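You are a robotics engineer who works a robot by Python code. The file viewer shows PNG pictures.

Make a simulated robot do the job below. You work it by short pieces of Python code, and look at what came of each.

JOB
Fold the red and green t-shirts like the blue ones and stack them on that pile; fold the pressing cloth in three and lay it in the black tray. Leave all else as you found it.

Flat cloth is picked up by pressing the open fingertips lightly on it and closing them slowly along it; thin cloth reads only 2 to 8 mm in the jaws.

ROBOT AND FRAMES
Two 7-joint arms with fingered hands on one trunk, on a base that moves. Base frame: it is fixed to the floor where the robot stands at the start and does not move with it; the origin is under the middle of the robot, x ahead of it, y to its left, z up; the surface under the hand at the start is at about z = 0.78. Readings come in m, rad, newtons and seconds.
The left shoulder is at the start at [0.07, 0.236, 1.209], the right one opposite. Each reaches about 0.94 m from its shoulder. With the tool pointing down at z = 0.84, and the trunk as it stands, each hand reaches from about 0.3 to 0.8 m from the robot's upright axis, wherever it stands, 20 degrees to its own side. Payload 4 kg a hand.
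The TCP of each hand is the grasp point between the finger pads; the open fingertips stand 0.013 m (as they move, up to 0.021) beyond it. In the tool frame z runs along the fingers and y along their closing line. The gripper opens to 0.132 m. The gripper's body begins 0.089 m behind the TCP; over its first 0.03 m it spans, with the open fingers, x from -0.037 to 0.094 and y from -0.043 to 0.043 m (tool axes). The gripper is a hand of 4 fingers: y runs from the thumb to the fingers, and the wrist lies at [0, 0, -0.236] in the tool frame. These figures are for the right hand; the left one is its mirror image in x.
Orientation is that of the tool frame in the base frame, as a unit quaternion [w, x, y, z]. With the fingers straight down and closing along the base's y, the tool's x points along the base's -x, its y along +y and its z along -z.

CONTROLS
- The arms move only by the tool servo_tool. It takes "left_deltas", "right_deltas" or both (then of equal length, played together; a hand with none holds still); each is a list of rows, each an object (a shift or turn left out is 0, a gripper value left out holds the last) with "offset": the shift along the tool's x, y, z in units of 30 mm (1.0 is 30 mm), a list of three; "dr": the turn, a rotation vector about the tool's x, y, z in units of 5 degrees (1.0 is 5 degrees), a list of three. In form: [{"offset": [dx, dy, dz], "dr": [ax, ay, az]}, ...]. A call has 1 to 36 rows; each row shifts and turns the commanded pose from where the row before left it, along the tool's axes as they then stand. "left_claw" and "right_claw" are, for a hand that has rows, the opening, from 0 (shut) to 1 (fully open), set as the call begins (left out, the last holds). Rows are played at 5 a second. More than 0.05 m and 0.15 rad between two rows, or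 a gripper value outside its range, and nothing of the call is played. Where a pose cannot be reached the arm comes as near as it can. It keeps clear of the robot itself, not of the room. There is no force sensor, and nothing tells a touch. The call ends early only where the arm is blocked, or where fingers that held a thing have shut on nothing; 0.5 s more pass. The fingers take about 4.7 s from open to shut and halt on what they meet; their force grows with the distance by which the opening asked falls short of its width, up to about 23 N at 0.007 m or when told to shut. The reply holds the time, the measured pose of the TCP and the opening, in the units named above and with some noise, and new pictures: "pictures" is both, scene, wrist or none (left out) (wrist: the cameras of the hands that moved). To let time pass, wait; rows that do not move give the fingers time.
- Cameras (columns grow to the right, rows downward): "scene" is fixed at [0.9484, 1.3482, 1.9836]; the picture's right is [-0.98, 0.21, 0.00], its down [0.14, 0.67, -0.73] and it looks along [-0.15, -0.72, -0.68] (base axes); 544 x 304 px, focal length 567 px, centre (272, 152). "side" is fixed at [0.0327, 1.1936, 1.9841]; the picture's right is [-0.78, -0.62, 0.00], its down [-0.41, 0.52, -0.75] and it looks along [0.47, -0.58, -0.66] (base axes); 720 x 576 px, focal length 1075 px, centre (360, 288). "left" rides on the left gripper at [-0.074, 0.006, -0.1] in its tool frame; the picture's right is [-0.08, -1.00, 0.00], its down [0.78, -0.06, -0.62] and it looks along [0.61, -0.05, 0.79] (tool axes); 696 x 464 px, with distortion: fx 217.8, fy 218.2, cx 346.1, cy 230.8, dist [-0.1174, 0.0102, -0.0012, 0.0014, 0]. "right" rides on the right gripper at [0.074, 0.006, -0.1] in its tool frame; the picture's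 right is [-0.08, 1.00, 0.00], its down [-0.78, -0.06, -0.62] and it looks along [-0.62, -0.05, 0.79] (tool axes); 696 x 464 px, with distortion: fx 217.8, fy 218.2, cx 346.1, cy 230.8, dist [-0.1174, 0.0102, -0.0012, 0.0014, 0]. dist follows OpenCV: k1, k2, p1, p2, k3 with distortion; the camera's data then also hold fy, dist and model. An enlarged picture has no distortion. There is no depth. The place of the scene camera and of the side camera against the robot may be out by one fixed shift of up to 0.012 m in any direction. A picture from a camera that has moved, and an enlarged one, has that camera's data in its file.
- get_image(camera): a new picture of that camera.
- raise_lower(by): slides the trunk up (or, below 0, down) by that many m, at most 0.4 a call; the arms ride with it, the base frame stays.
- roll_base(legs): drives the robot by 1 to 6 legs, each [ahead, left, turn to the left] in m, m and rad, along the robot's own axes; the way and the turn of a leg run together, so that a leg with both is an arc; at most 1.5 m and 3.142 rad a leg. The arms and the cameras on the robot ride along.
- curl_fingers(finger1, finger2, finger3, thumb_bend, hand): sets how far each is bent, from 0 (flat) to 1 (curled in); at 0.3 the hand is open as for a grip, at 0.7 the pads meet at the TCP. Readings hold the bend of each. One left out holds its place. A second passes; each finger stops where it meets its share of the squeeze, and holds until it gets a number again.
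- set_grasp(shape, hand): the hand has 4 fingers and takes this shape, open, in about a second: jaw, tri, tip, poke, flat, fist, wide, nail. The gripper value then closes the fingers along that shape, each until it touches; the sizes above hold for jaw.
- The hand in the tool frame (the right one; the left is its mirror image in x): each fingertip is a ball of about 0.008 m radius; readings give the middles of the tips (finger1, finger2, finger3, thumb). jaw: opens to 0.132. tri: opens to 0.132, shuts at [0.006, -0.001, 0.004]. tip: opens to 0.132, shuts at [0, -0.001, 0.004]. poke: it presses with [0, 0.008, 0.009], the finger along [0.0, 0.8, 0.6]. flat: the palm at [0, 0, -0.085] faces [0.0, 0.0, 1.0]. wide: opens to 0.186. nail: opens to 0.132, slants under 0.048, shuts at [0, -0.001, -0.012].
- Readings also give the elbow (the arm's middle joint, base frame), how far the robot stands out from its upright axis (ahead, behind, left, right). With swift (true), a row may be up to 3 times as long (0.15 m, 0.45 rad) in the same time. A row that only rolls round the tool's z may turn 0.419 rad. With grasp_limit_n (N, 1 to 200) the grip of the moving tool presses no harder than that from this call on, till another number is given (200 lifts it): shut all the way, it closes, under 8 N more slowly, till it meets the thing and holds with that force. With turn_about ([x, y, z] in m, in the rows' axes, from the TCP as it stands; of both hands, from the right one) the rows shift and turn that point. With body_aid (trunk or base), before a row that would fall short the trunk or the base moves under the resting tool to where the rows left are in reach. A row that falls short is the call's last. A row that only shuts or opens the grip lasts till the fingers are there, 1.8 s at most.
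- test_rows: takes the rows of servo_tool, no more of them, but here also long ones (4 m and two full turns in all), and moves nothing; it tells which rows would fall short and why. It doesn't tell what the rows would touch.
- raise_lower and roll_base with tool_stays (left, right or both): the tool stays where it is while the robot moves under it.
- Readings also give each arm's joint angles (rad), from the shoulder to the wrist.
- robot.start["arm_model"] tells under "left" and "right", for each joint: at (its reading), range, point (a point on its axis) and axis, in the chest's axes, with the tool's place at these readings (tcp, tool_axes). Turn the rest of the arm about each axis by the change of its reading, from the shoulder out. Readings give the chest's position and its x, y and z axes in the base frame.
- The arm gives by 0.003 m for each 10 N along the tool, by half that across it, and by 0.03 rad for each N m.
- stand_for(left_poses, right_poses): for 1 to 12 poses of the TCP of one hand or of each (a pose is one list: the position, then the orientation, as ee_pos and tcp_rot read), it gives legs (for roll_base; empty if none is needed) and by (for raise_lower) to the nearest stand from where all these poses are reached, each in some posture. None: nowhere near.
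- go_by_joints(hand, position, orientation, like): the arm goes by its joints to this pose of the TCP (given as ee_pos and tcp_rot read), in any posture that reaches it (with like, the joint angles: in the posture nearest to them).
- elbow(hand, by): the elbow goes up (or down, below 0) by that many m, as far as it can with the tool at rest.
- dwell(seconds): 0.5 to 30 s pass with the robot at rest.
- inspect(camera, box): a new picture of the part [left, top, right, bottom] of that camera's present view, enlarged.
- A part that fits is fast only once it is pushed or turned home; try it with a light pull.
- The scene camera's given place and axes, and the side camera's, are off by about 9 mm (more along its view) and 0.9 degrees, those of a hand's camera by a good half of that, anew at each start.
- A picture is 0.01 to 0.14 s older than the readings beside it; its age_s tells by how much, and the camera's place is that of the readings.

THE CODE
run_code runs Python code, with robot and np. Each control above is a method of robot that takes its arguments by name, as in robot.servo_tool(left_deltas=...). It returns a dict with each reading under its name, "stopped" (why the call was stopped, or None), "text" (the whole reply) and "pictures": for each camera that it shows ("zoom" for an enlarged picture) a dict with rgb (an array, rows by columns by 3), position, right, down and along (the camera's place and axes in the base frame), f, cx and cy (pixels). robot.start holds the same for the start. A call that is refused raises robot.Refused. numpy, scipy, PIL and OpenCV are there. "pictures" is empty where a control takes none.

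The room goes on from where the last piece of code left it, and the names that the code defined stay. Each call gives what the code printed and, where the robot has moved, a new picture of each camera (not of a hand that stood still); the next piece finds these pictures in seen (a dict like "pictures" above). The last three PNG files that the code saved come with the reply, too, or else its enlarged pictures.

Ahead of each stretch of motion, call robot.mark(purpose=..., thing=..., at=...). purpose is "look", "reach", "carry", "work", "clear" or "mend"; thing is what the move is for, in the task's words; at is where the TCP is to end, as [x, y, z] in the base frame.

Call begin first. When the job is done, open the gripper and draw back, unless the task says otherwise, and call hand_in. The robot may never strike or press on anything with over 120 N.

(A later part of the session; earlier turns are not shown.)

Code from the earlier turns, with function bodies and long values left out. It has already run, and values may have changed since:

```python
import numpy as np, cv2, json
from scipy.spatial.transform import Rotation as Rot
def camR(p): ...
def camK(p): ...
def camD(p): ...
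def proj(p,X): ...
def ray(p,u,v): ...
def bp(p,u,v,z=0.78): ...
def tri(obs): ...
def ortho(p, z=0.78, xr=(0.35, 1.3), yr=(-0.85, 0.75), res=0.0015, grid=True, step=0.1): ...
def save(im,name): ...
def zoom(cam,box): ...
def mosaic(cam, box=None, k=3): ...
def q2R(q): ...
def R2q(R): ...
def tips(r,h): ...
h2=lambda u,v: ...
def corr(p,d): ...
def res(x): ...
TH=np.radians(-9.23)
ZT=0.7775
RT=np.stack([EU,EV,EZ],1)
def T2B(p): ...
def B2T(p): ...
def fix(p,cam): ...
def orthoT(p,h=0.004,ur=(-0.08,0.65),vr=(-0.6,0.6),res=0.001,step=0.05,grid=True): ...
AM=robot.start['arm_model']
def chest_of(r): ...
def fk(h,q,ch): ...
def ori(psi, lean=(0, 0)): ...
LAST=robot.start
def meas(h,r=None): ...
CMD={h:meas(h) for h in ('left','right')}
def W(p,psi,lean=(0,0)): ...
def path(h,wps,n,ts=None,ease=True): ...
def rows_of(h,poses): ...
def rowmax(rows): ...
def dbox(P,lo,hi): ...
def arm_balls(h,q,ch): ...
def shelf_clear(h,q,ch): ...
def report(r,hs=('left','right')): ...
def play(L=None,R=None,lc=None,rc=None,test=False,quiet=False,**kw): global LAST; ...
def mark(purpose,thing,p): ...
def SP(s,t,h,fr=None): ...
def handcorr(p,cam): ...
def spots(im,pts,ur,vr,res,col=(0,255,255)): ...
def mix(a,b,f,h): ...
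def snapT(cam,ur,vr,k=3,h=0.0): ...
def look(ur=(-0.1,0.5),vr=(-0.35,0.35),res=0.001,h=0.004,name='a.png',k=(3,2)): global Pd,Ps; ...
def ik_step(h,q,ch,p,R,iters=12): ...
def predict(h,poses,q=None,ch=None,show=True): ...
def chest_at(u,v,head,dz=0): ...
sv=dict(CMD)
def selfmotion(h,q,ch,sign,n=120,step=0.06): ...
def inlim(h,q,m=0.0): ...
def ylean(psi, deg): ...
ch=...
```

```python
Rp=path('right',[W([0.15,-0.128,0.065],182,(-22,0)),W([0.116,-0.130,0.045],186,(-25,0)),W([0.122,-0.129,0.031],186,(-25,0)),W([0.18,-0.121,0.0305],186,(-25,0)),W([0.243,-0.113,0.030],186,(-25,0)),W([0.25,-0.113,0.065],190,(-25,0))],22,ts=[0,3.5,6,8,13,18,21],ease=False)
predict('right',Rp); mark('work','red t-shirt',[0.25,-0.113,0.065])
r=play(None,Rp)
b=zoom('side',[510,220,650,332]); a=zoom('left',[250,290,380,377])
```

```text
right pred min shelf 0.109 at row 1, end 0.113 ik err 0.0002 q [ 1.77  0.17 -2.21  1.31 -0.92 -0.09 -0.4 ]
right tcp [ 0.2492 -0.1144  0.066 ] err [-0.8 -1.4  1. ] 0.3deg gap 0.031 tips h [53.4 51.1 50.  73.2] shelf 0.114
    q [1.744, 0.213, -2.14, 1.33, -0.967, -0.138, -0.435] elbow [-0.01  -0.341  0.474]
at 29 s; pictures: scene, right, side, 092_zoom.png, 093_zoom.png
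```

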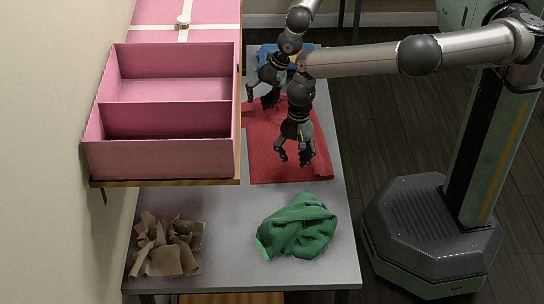

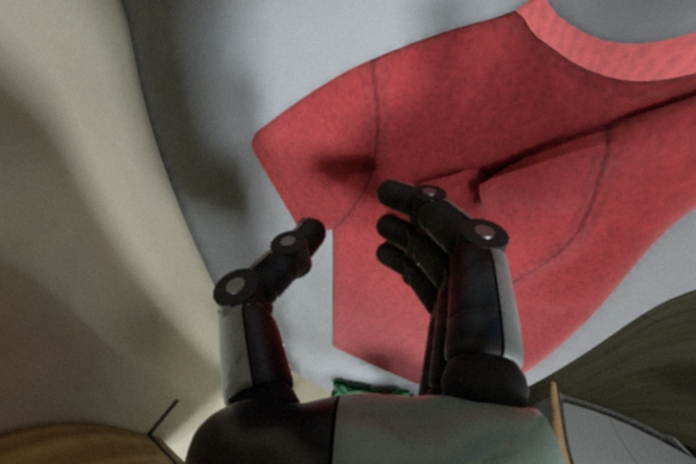

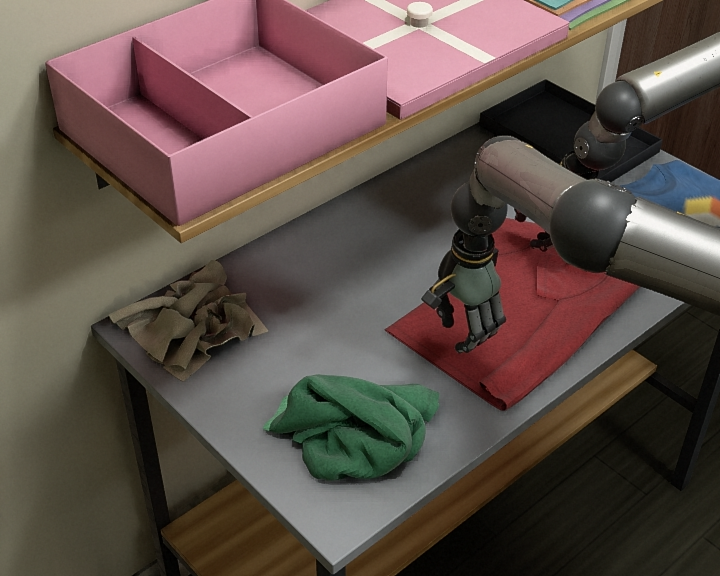

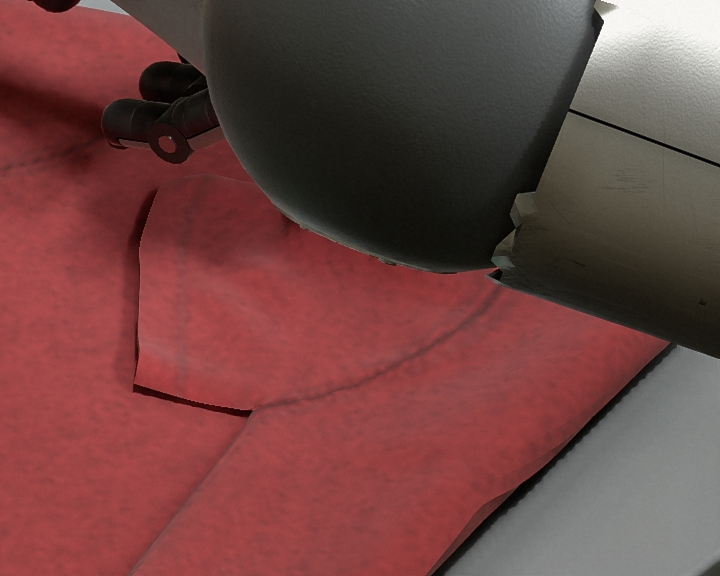

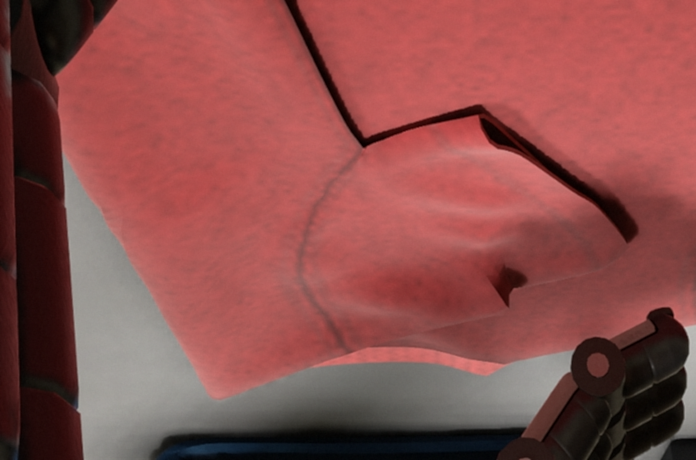

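```python
look(ur=(-0.02,0.46),vr=(-0.3,0.25),res=0.0008)
pR=seen['right']; pL=robot.get_image(camera='left')['pictures']['left']
kw=dict(ur=(-0.02,0.46),vr=(-0.3,0.25),res=0.0008)
save(np.hstack([orthoT(pL,0.008,**kw),orthoT(pR,0.005,**kw)]),'b.png')
```

```text
at 29 s; pictures: a.png, b.png
```

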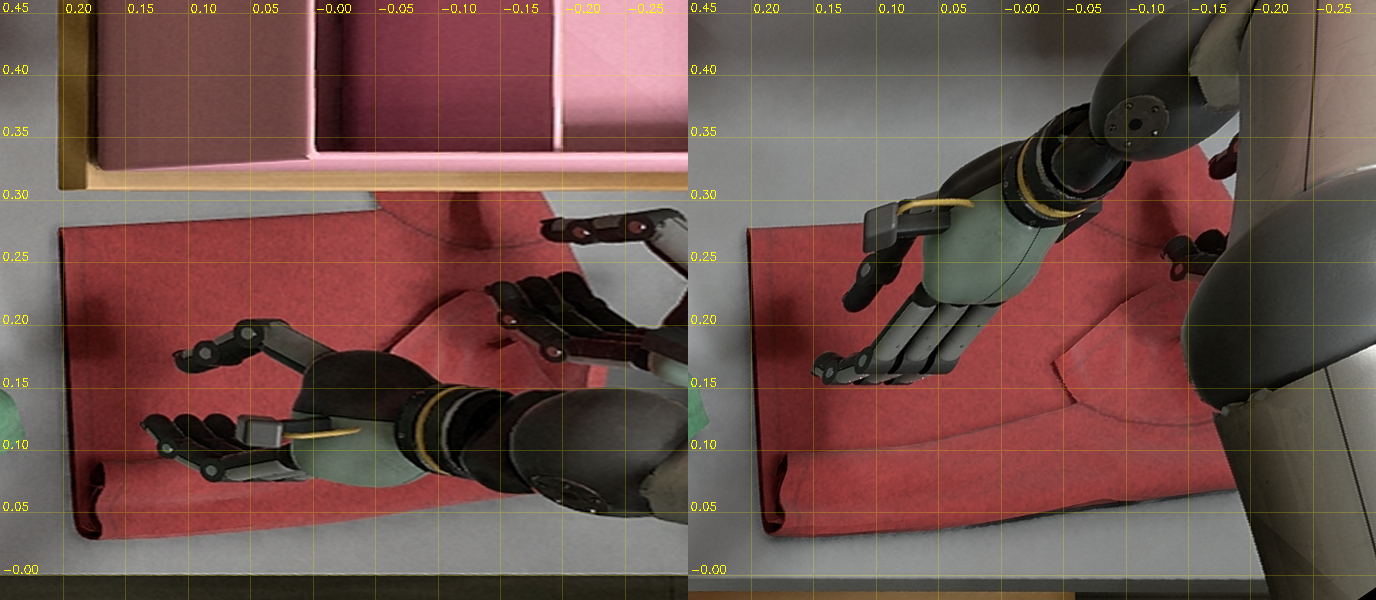

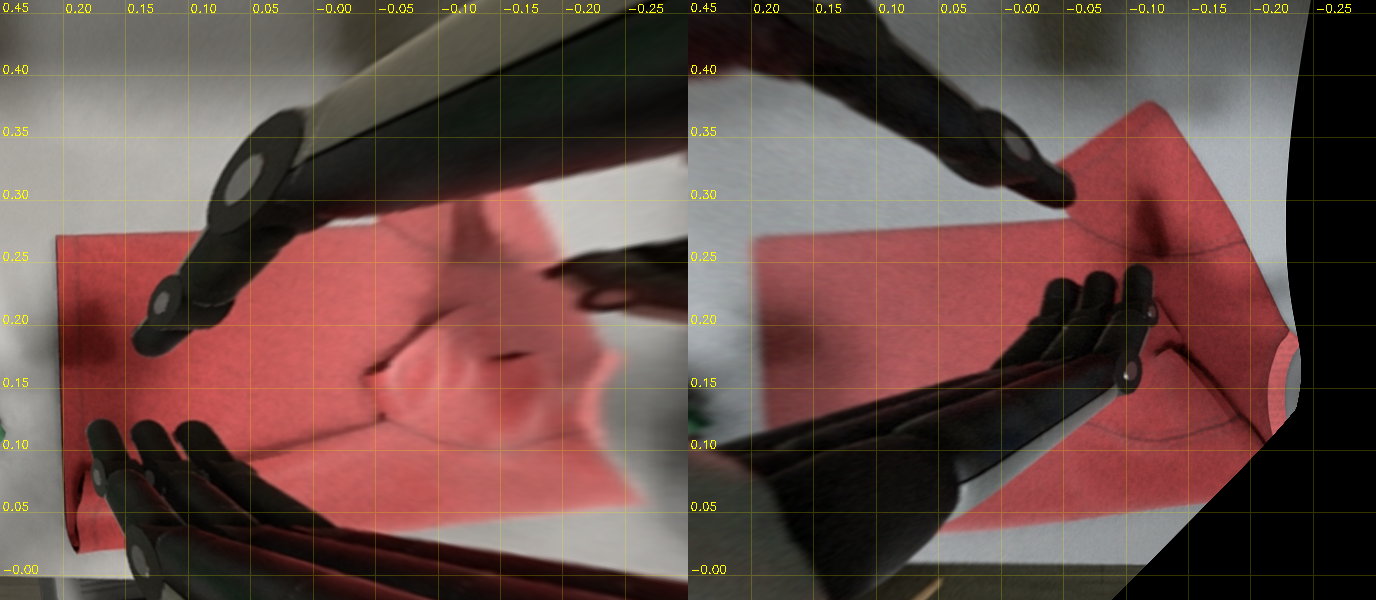

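```python
def sync(r,hs=('left','right')):
    global LAST
    LAST=r
    for h in hs: CMD[h]=meas(h)
def basepos(r=None):
    r=r or LAST; x,y,hd=r['robot x, y, heading']; p=B2T([x,y,0]); return np.array([p[0],p[1],np.degrees(hd-TH)])
mark('reach','red t-shirt',[0.335,-0.10,0.05])
r=robot.roll_base(legs=[[0.107,0.015,0]],tool_stays='both'); LAST=r; report(r); print(basepos())
r=robot.set_grasp(shape='tip',hand='right'); r=robot.set_grasp(shape='tip',hand='left'); LAST=r; report(r)
print(r['left_fingertips'],r['right_fingertips'],r['left_bend'],r['right_bend'])
```

```text
left tcp [0.1509 0.1635 0.0768] err [ 0.9 -2.5  1.8] 0.2deg gap 0.0308 tips h [70.7 70.6 71.  74.7] shelf 0.115
    q [1.845, 0.55, -2.103, 1.763, -1.117, 0.108, -0.543] elbow [-0.052  0.352  0.501]
right tcp [ 0.2494 -0.1153  0.0661] err [-0.6 -2.3  1.1] 0.4deg gap 0.031 tips h [53.4 51.2 50.1 73.3] shelf 0.103
    q [1.806, 0.361, -2.135, 1.799, -1.047, -0.328, -0.182] elbow [ 0.089 -0.361  0.495]
[-0.3625 -0.0975  9.23  ]
left tcp [0.151  0.1637 0.0764] err [ 1.  -2.3  1.4] 0.2deg gap 0.131 tips h [81.2 66.4 80.8 75.5] shelf 0.115
    q [1.843, 0.548, -2.103, 1.761, -1.117, 0.108, -0.545] elbow [-0.052  0.352  0.501]
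right tcp [ 0.2495 -0.115   0.0657] err [-0.5 -2.   0.7] 0.4deg gap 0.132 tips h [35.8 29.8 32.5 93.5] shelf 0.103
    q [1.805, 0.361, -2.136, 1.798, -1.047, -0.326, -0.182] elbow [ 0.089 -0.362  0.493]
[[-0.0228, 0.0998, -0.0101], [-0.0003, 0.0727, 0.0062], [0.0224, 0.0993, -0.0096], [0.0006, -0.0723, 0.0047]] [[0.0231, 0.102, -0.012], [-0.0004, 0.0738, 0.0058], [-0.0231, 0.1022, -0.0119], [-0.0005, -0.0761, 0.0042]] [0.03, 0.31, 0.03, 0.32] [0.01, 0.3, 0.01, 0.29]
at 33 s; pictures: scene, right, left, side
```

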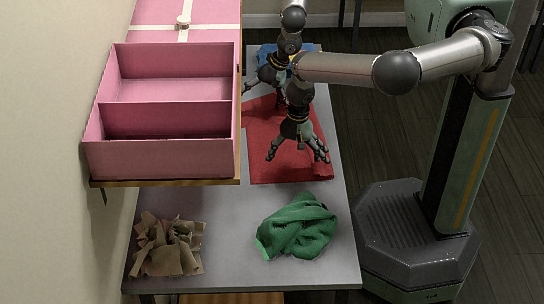

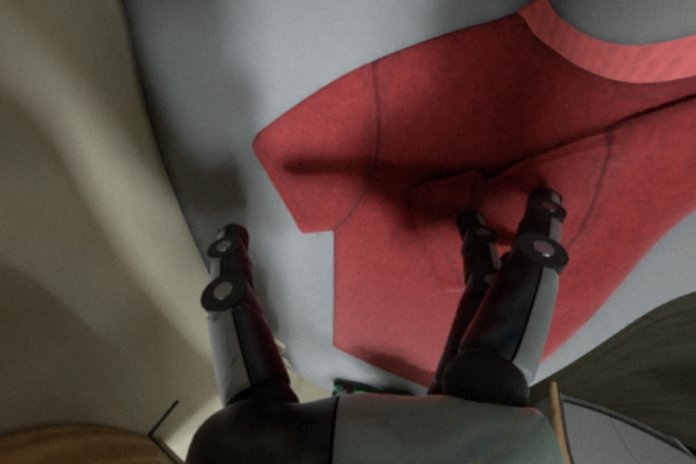

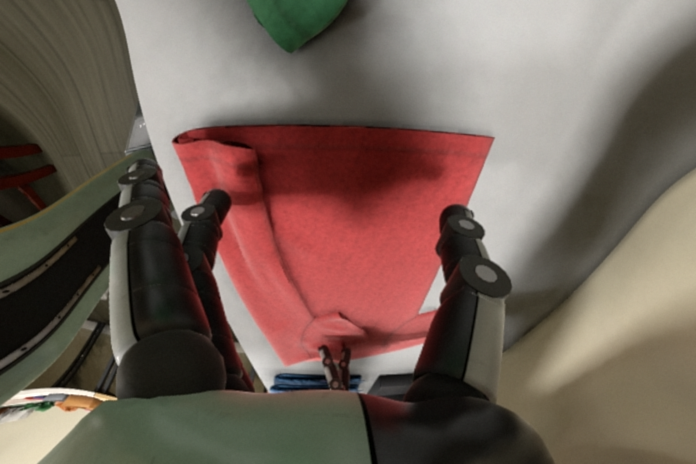

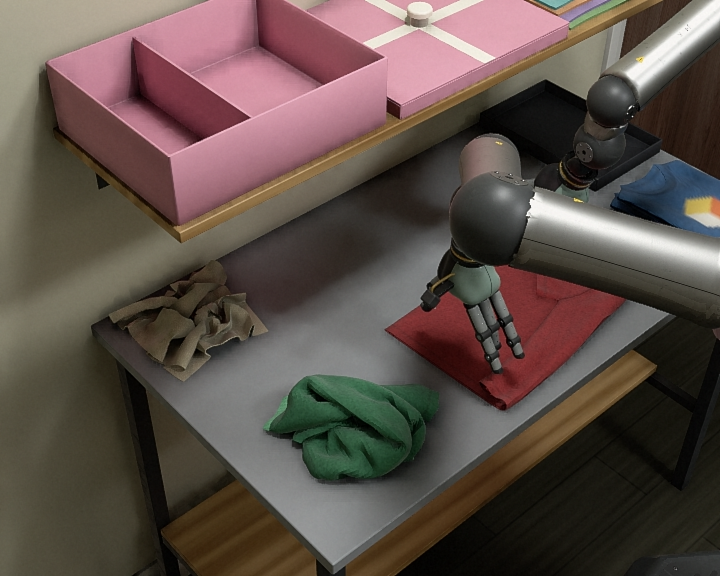

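```python
def PW(p,psi,deg=0,pitch=0,lev=3.0):
    # pose with the middle between the two tip centres at p (table axes); deg: lean about the closing line; pitch>0: wrist toward the thumb's side
    R=ori(psi,ylean(psi,deg))@Rot.from_euler('x',-(lev+pitch),degrees=True).as_matrix()
    return (T2B(p)-R@np.array([0,-0.001,0.0042]),R)
w=PW([0.3,0,0.012],220,25); print(B2T(w[0]+np.array([[0,0.021,0.0054],[0,-0.023,0.003],[-0.023,0.102,-0.012],[0,0,-0.236]])@w[1].T))
pR=seen['right']; pL=seen['left']
print(B2T(bp(pR,302,233,ZT+0.005)),B2T(bp(pR,252,140,ZT+0.005)),B2T(bp(pL,494,137,ZT+0.008)))
Rp=path('right',[PW([0.30,-0.107,0.055],208,25,-10),PW([0.333,-0.100,0.030],220,25)],18)
Lp=path('left',[PW([0.215,0.176,0.06],205,12),PW([0.247,0.183,0.032],215,15)],18)
predict('right',Rp);predict('left',Lp); play(Lp,Rp,test=True)
```

```text
[[ 0.2831 -0.0142  0.012 ]
 [ 0.3169  0.0142  0.012 ]
 [ 0.2026 -0.0426  0.0218]
 [ 0.2437  0.0851  0.2294]]
[ 0.3227 -0.0349  0.005 ] [ 0.3777 -0.1253  0.005 ] [0.2711 0.2066 0.008 ]
right pred min shelf 0.020 at row 17, end 0.020 ik err 0.0002 q [ 1.62 -0.22 -2.44  0.76 -1.23  0.29 -1.06]
left pred min shelf 0.043 at row 18, end 0.043 ik err 0.0002 q [ 1.63  0.54 -2.01  1.29 -0.96  0.29 -0.31]
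[array([0.011, 0.042]), array([0.011, 0.046])]
every row is in reach
left fingertips at the last pose, as now bent (base frame): [[0.649, 0.172, 0.824], [0.684, 0.159, 0.813], [0.668, 0.132, 0.836], [0.815, 0.22, 0.807]]
right fingertips at the last pose, as now bent (base frame): [[0.708, -0.164, 0.837], [0.725, -0.139, 0.81], [0.687, -0.128, 0.818], [0.855, -0.065, 0.805]]
at 33 s; pictures: scene, side
```

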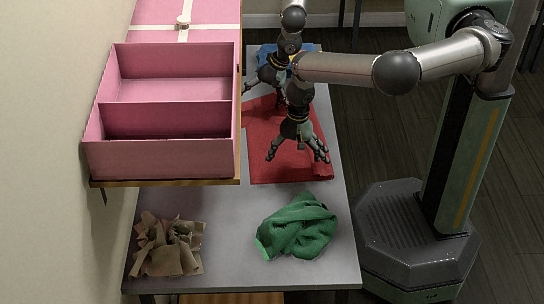

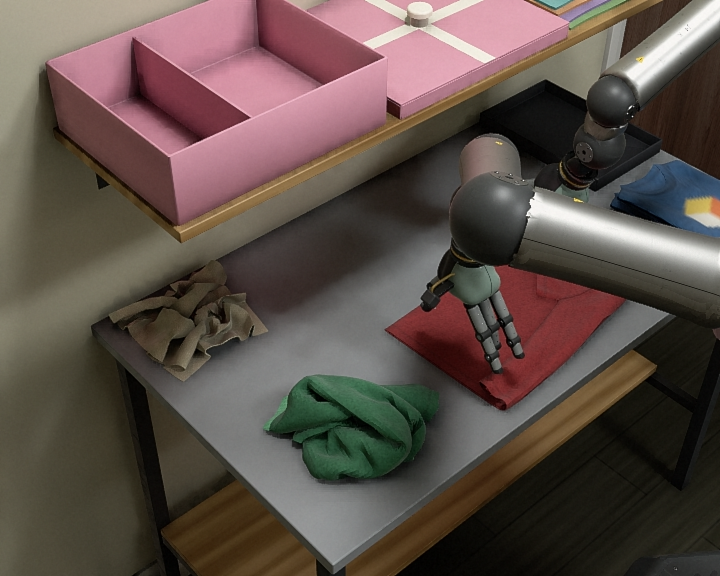

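```python
Rp=path('right',[PW([0.30,-0.109,0.055],210,27,-10),PW([0.334,-0.104,0.028],226,30)],19)
Lp=path('left',[PW([0.215,0.176,0.06],205,12),PW([0.247,0.184,0.032],215,15)],19)
predict('right',Rp)
mark('reach','red t-shirt',[0.334,-0.104,0.016])
r=play(Lp,Rp,lc=0.027,rc=0.027)
print(r['left_fingertips'],r['right_fingertips'])
def tipview(h,hh=0.005,half=0.09,res=0.0004):
    p=robot.get_image(camera=h)['pictures'][h]; c=B2T(meas(h)[0])
    kw=dict(ur=(c[0]-half,c[0]+half),vr=(c[1]-half,c[1]+half),res=res)
    return spots(orthoT(p,hh,**kw),B2T(tips(LAST,h)),**kw)[:int(2*half/res)-1,:int(2*half/res)-1]
save(np.hstack([tipview('left',0.008),tipview('right')]),'a.png')
```

```text
right pred min shelf 0.040 at row 17, end 0.041 ik err 0.0002 q [ 1.65 -0.21 -2.43  0.89 -1.21  0.16 -1.05]
left tcp [0.247  0.183  0.0377] err [ 1.3 -1.5  1.6] 0.4deg gap 0.0268 tips h [49.2 34.3 60.7 33.2] shelf 0.043
    q [1.627, 0.553, -1.981, 1.302, -0.976, 0.283, -0.312] elbow [-0.044  0.353  0.437]
right tcp [ 0.3325 -0.105   0.0328] err [ 0.6 -1.9  1.1] 0.6deg gap 0.0276 tips h [58.7 29.5 35.8 28.3] shelf 0.034
    q [1.653, -0.159, -2.354, 0.929, -1.244, 0.089, -1.061] elbow [ 0.072 -0.187  0.438]
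[[-0.0229, 0.1024, -0.0122], [-0.0001, 0.021, 0.0047], [0.023, 0.1026, -0.0116], [0.0, -0.0244, 0.0032]] [[0.0231, 0.102, -0.012], [0.0007, 0.0215, 0.0052], [-0.0231, 0.1031, -0.0119], [0.0013, -0.0242, 0.0048]]
at 38 s; pictures: scene, right, left, side, a.png
```

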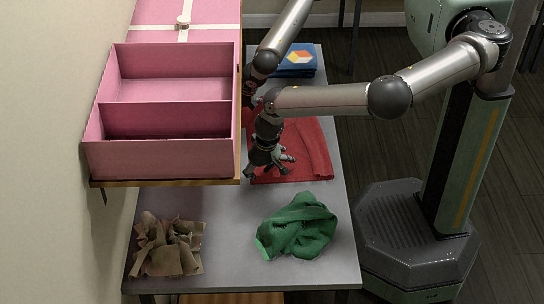

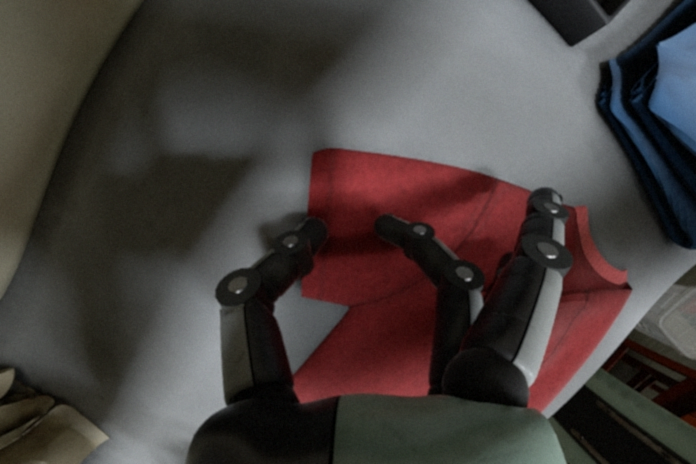

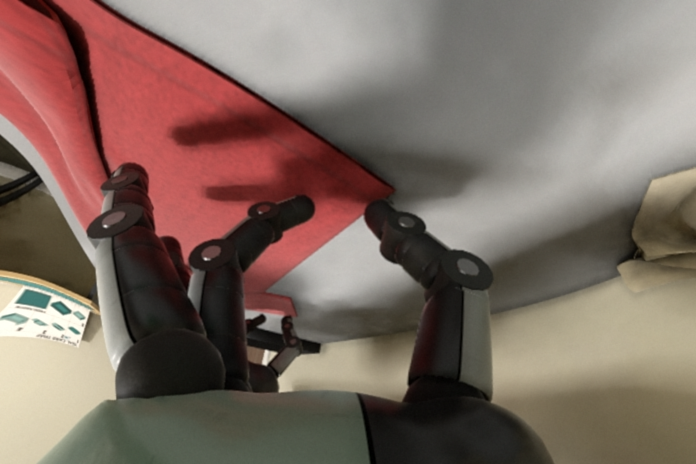

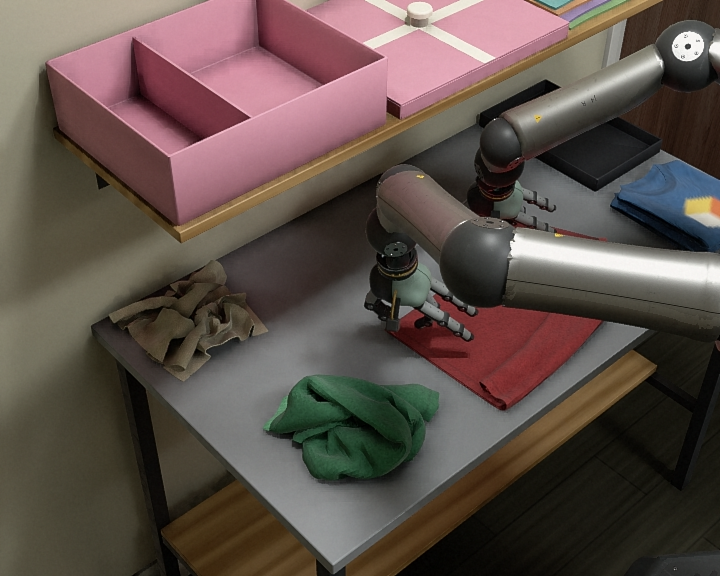

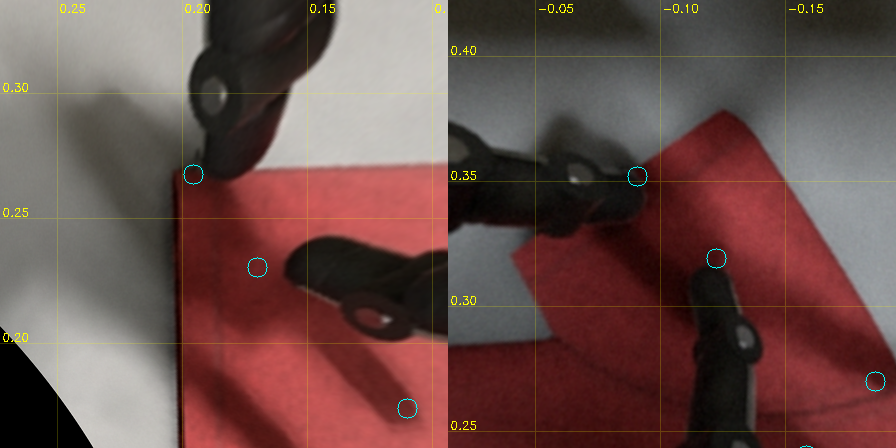

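```python
r=play(path('left',[PW([0.2415,0.181,0.0115],215,15,lev=2)],5),path('right',[PW([0.330,-0.107,0.008],226,30,lev=2)],5))
for h,uvs in (('left',[(303,209),(377,213)]),('right',[(387,226),(316,229)])):
    p=robot.get_image(camera=h)['pictures'][h]; print(proj(p,tips(LAST,h)[[1,3]]),uvs)
a=zoom('left',[260,150,440,270]); b=zoom('right',[260,160,440,280])
```

```text
left tcp [0.2427 0.1802 0.0218] err [ 2.5 -1.3  6.2] 0.7deg gap 0.0274 tips h [30.1 17.8 41.8 18.5] shelf 0.058
    q [1.611, 0.56, -2.007, 1.34, -0.918, 0.229, -0.283] elbow [-0.047  0.356  0.43 ]
right tcp [ 0.3302 -0.1058  0.0179] err [2.3 0.3 6.2] 0.8deg gap 0.0278 tips h [41.5 14.1 18.4 15.4] shelf 0.044
    q [1.607, -0.127, -2.299, 0.934, -1.246, -0.003, -1.07] elbow [ 0.075 -0.195  0.423]
[[309.2841 219.0284]
 [382.3001 224.9113]] [(303, 209), (377, 213)]
[[381.5921 215.1457]
 [305.8982 222.1357]] [(387, 226), (316, 229)]
at 40 s; pictures: scene, right, left, side, 115_zoom.png, 116_zoom.png
```

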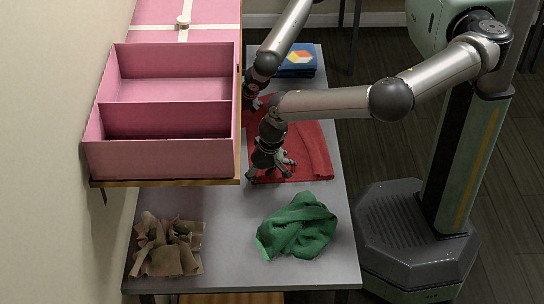

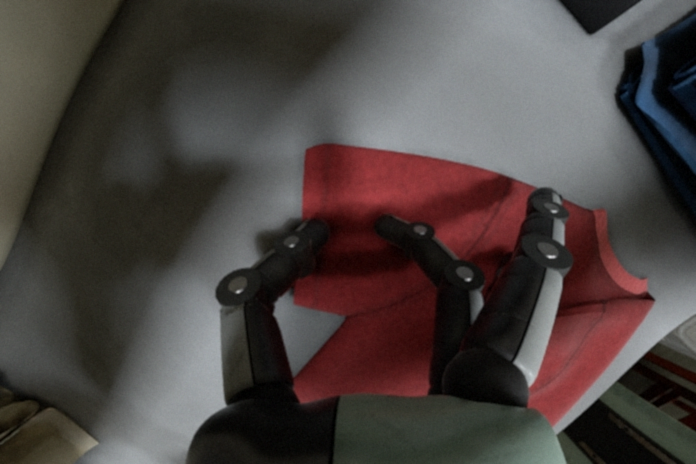

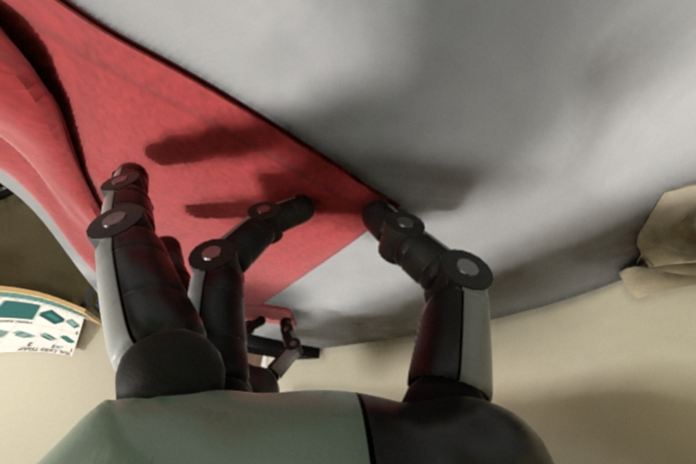

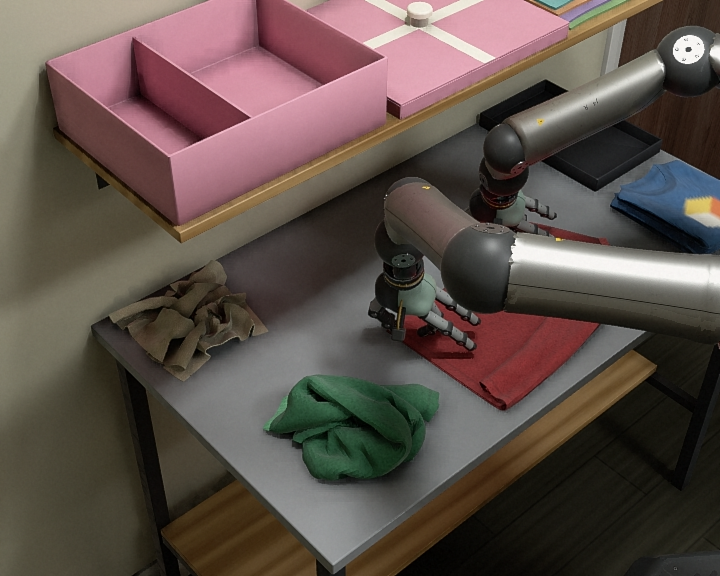

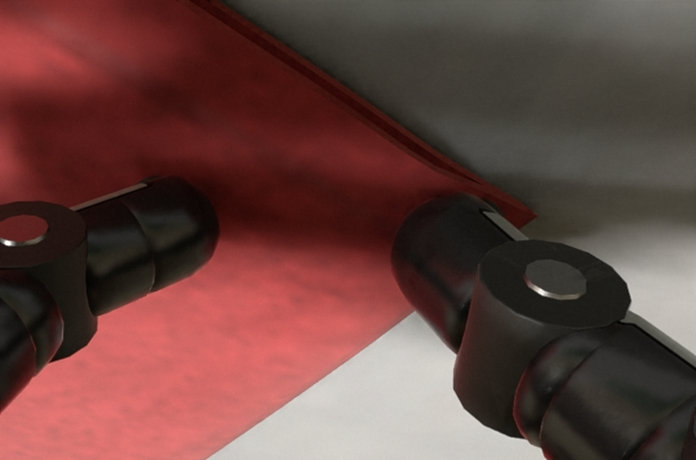

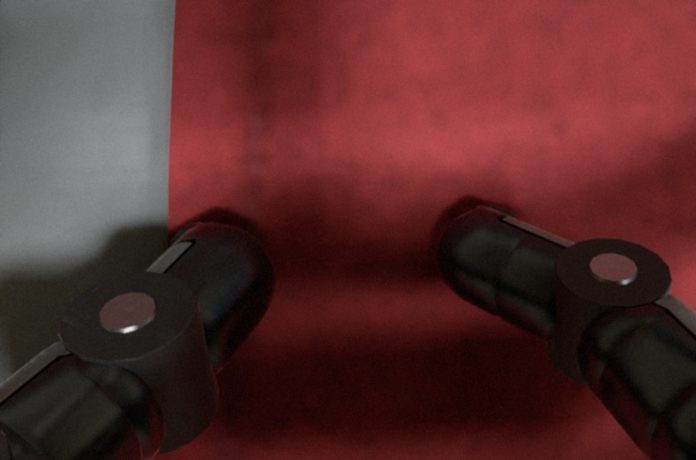

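```python
def hfix(p,h):
    q=dict(p); a,b={'left':(0.0032,0.0058),'right':(-0.004,-0.005)}[h]
    q['position']=np.array(p['position'])+a*np.array(p['right'])+b*np.array(p['down']); return q
def hand_pic(h): return hfix(robot.get_image(camera=h)['pictures'][h],h)
def tipview(h,hh=0.005,half=0.09,res=0.0004):
    p=hand_pic(h); c=B2T(meas(h)[0]); kw=dict(ur=(c[0]-half,c[0]+half),vr=(c[1]-half,c[1]+half),res=res)
    return spots(orthoT(p,hh,**kw),B2T(tips(LAST,h)),**kw)[:int(2*half/res)-1,:int(2*half/res)-1]
def dirv(psi): return np.array([np.cos(np.radians(psi)),np.sin(np.radians(psi)),0])
a=np.array([0.2415,0.181,0.0135]); b=np.array([0.330,-0.107,0.010])
Lp=path('left',[PW(a+0.002*dirv(215),215,15,lev=2),PW(a+0.009*dirv(215),215,15,lev=2),PW(a+0.009*dirv(215),215,15,lev=2)],7,ts=[0,1,5,7],ease=False)
Rp=path('right',[PW(b+0.002*dirv(226),226,30,lev=2),PW(b+0.009*dirv(226),226,30,lev=2),PW(b+0.009*dirv(226),226,30,lev=2)],7,ts=[0,1,5,7],ease=False)
r=play(Lp,Rp,lc=0,rc=0,grasp_limit_n=10)
print(r['left_fingertips'],r['right_fingertips'])
a=zoom('left',[260,150,440,270]); b=zoom('right',[260,160,440,280])
```

```text
left tcp [0.2345 0.1745 0.0218] err [ 1.7 -1.8  4.2] 0.4deg gap 0.0 tips h [27.4 17.3 39.  18.6] shelf 0.063
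    q [1.613, 0.574, -2.0, 1.382, -0.923, 0.213, -0.264] elbow [-0.049  0.36   0.431]
right tcp [ 0.3233 -0.1128  0.0192] err [ 1.7 -0.2  5.5] 0.6deg gap 0.0 tips h [40.2 12.  17.2 13.9] shelf 0.045
    q [1.627, -0.096, -2.285, 1.005, -1.255, -0.024, -1.044] elbow [ 0.079 -0.206  0.43 ]
[[-0.0226, 0.098, -0.0089], [0.0004, 0.0028, 0.0049], [0.0227, 0.0965, -0.0084], [0.0002, -0.0072, 0.0031]] [[0.023, 0.0981, -0.0086], [-0.0007, 0.0063, 0.0081], [-0.0235, 0.0995, -0.0087], [-0.0005, -0.0105, 0.0056]]
at 42 s; pictures: scene, right, left, side, 119_zoom.png, 120_zoom.png
```

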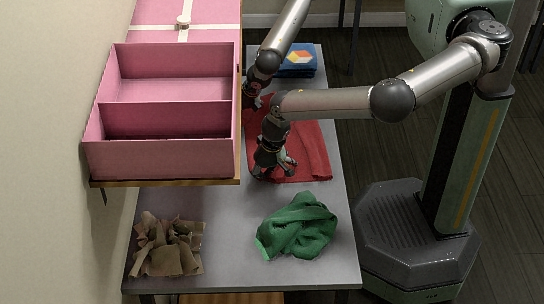

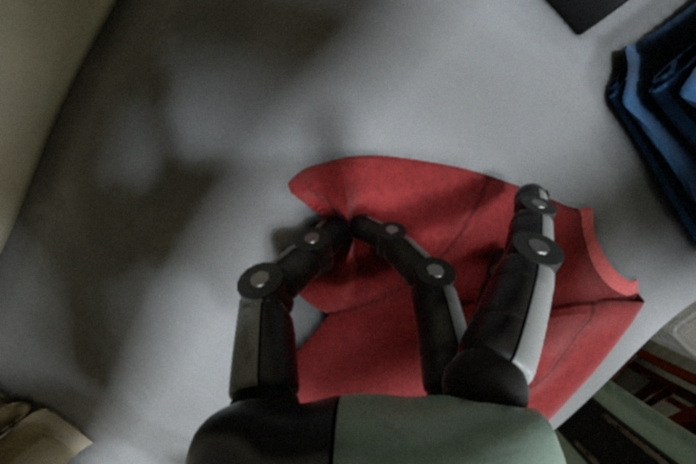

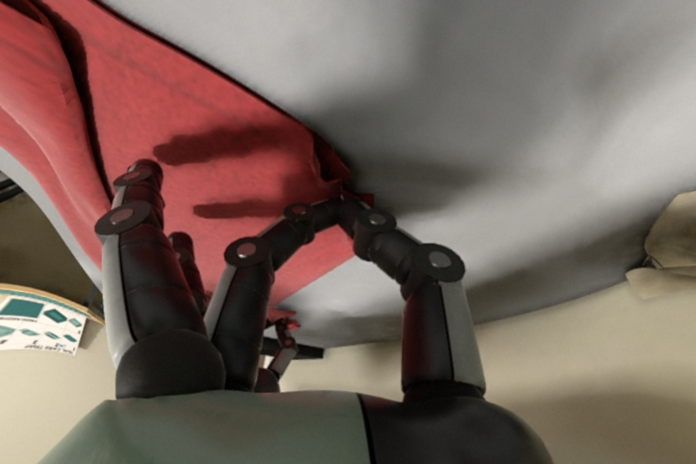

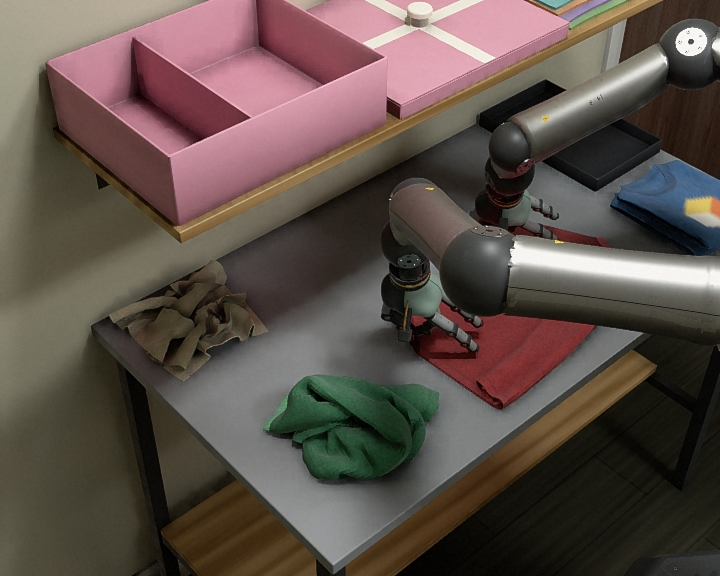

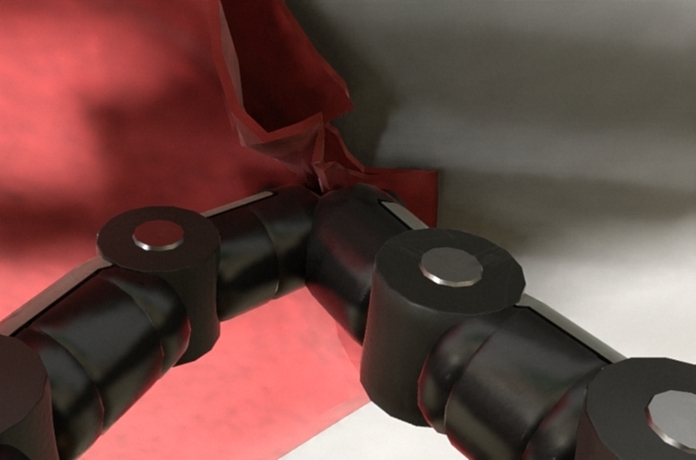

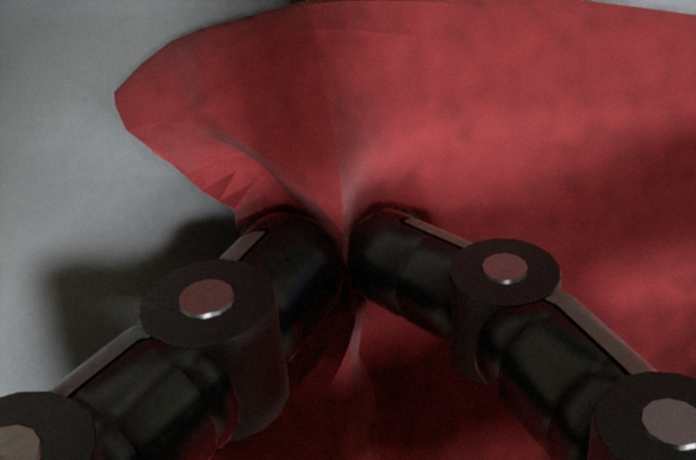

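```python
mark('work','red t-shirt',[0.15,-0.11,0.03])
r=play(path('left',[PW([0.226,0.176,0.036],208,13,lev=2)],5),path('right',[PW([0.305,-0.113,0.040],218,27,-4,lev=2)],5))
print(r['left_fingertips'],r['right_fingertips'])
a=zoom('left',[260,150,440,270]); b=zoom('right',[260,160,440,280])
```

```text
left tcp [0.2261 0.1748 0.0415] err [ 1.3 -1.6  1.4] 0.2deg gap 0.0 tips h [35.  35.9 45.9 38.3] shelf 0.056
    q [1.672, 0.559, -2.021, 1.398, -0.986, 0.262, -0.358] elbow [-0.047  0.355  0.449]
right tcp [ 0.3038 -0.1137  0.0449] err [ 0.9 -1.5  1.2] 0.3deg gap 0.0 tips h [52.2 37.2 30.9 40. ] shelf 0.038
    q [1.693, -0.01, -2.194, 1.166, -1.304, -0.037, -0.89] elbow [ 0.086 -0.233  0.455]
[[-0.0231, 0.0775, 0.004], [-0.0003, 0.0045, 0.0058], [0.0233, 0.078, 0.0037], [0.0002, -0.0072, 0.0031]] [[0.0235, 0.0831, 0.0008], [-0.0007, 0.0063, 0.0081], [-0.0234, 0.0835, 0.001], [-0.0005, -0.0105, 0.0056]]
at 43 s; pictures: scene, right, left, side, 123_zoom.png, 124_zoom.png
```

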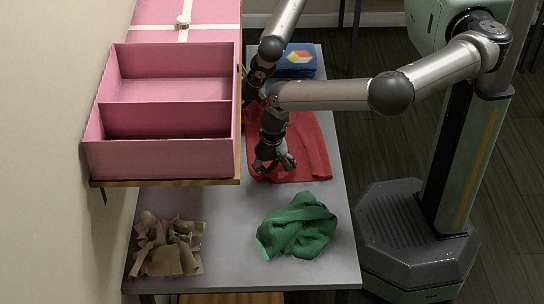

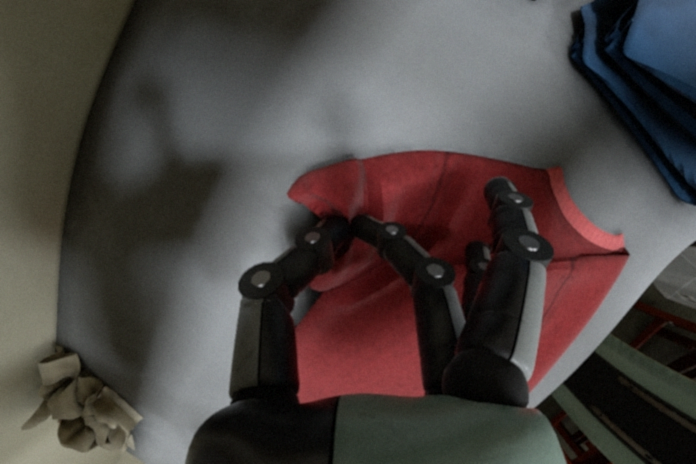

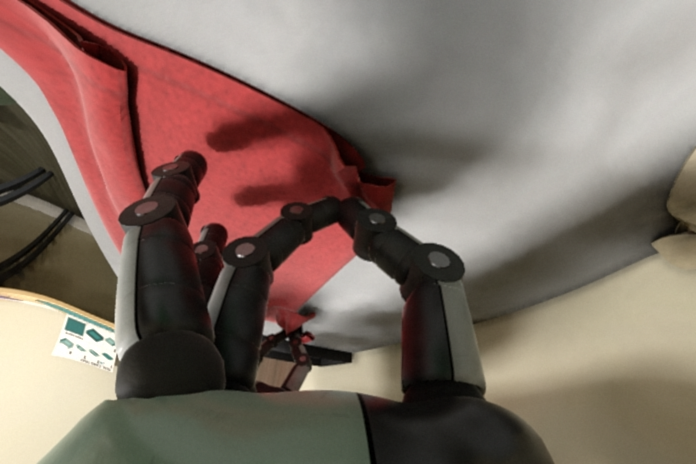

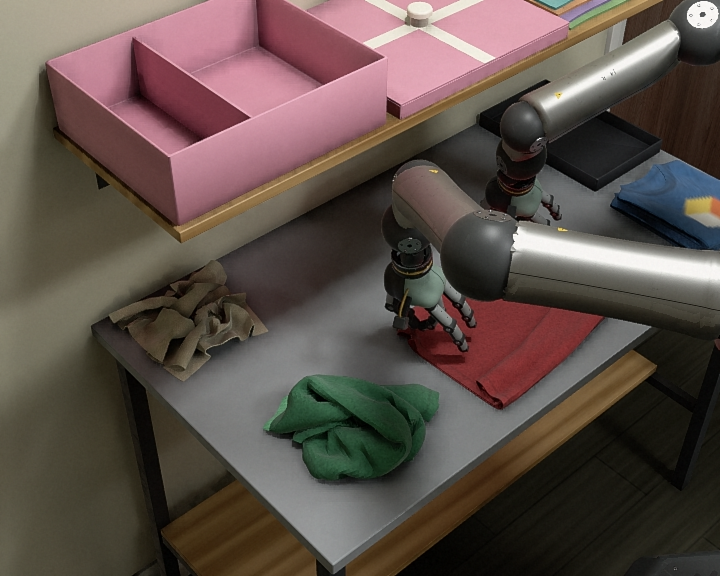

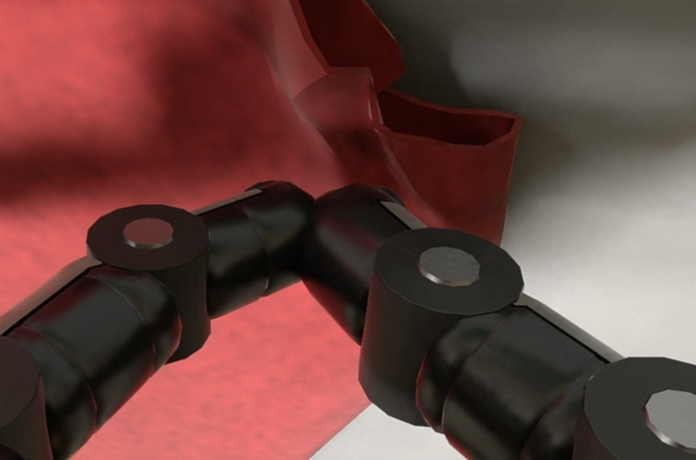

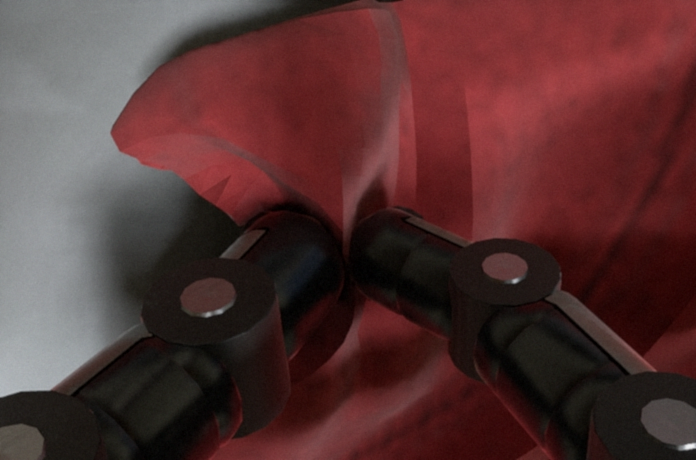

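```python
a=tipview('left',0.010,half=0.09)
Ps=snapT('scene',(0.15,0.33),(0.08,0.26),5); c=B2T(meas('left')[0])
b=orthoT(Ps,0.006,(c[0]-0.09,c[0]+0.09),(c[1]-0.09,c[1]+0.09),0.0004)[:a.shape[0],:a.shape[1]]
save(np.hstack([a,b]),'a.png')
look(ur=(-0.02,0.46),vr=(-0.3,0.25),res=0.0008,name='b.png')
```

```text
at 43 s; pictures: a.png, b.png
```

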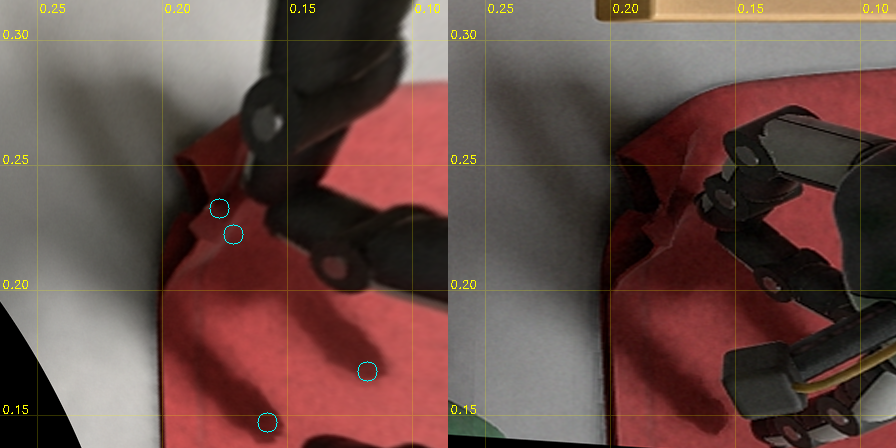

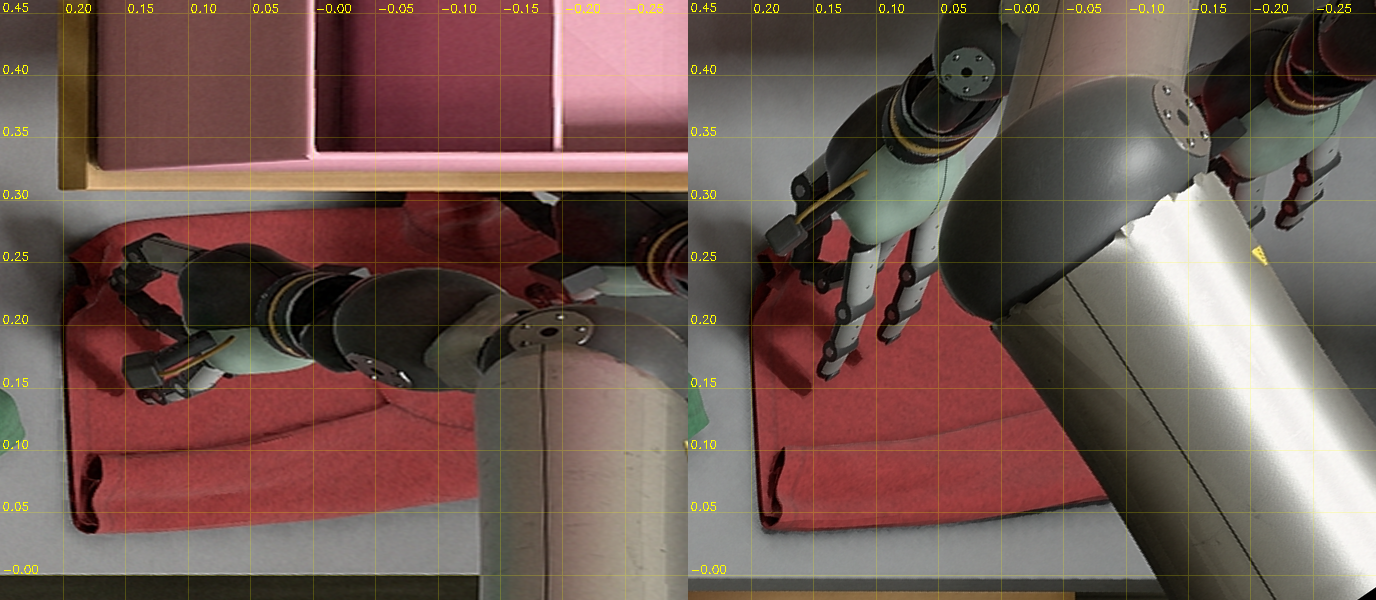

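```python
a=np.array([0.243,0.163,0.0135])
Lp=path('left',[PW(a+[0,0,0.02],198,17,lev=2.5),PW(a,198,17,lev=2.5)],11,ts=[0,7,11])
predict('left',Lp); mark('mend','red t-shirt',a)
r=play(Lp,None,lc=0.04)
print(r['left_fingertips'])
z=zoom('left',[250,140,450,273]); save(z['rgb'],'a.png')
```

```text
left pred min shelf 0.036 at row 7, end 0.041 ik err 0.0002 q [ 1.61  0.48 -2.06  1.23 -0.91  0.4  -0.58]
left tcp [0.2439 0.1626 0.0217] err [ 2.1 -1.3  4.1] 0.5deg gap 0.04 tips h [30.3 18.1 43.2 17.3] shelf 0.041
    q [1.62, 0.494, -2.047, 1.25, -0.913, 0.379, -0.576] elbow [-0.034  0.337  0.432]
[[-0.0225, 0.1013, -0.0123], [0.0001, 0.0275, 0.0048], [0.0236, 0.1021, -0.0115], [-0.0002, -0.0288, 0.0035]]
at 46 s; pictures: scene, left, side, a.png
```

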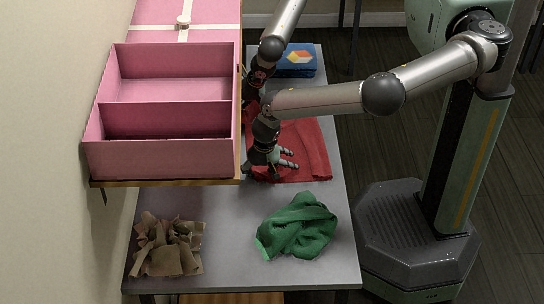

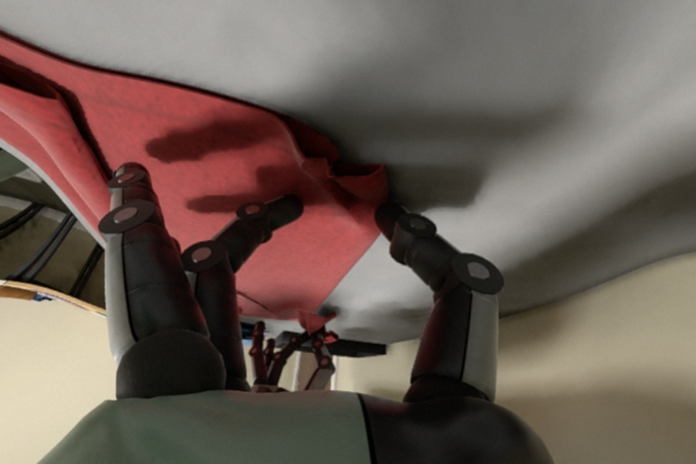

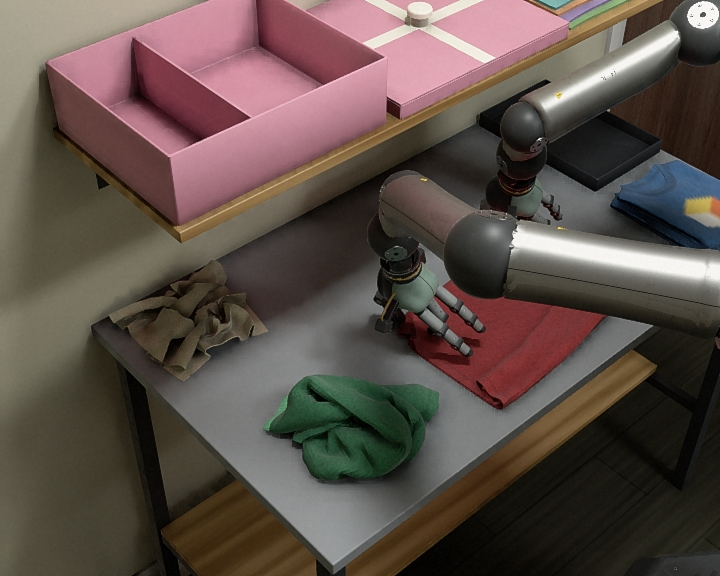

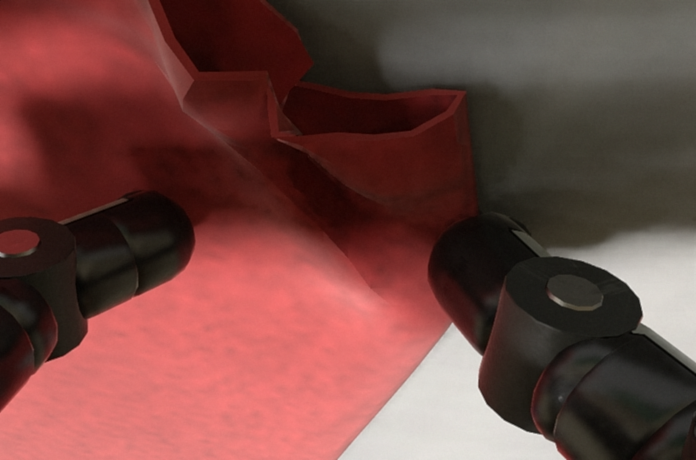

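```python
a=np.array([0.243,0.163,0.0130]); d=dirv(198)
Lp=path('left',[PW(a+0.001*d,198,17,lev=0.5),PW(a+0.010*d,198,17,lev=0.5),PW(a+0.010*d,198,17,lev=0.5)],9,ts=[0,1,7,9],ease=False)
r=play(Lp,None,lc=0)
print(r['left_fingertips'],r['right_fingertips'])
z=zoom('left',[250,140,450,273]); save(z['rgb'],'a.png')
```

```text
left tcp [0.2346 0.1592 0.0227] err [ 2.4 -1.6  5.7] 0.7deg gap 0.0 tips h [27.7 17.1 40.7 17.6] shelf 0.057
    q [1.623, 0.545, -2.03, 1.351, -0.894, 0.297, -0.539] elbow [-0.043  0.352  0.434]
[[-0.0225, 0.1013, -0.0123], [0.0002, 0.01, 0.0059], [0.0236, 0.1021, -0.0115], [-0.0004, -0.0105, 0.0052]] [[0.0237, 0.0839, 0.0012], [-0.0007, 0.0063, 0.0081], [-0.0234, 0.0835, 0.001], [-0.0005, -0.0105, 0.0056]]
at 48 s; pictures: scene, left, side, a.png
```

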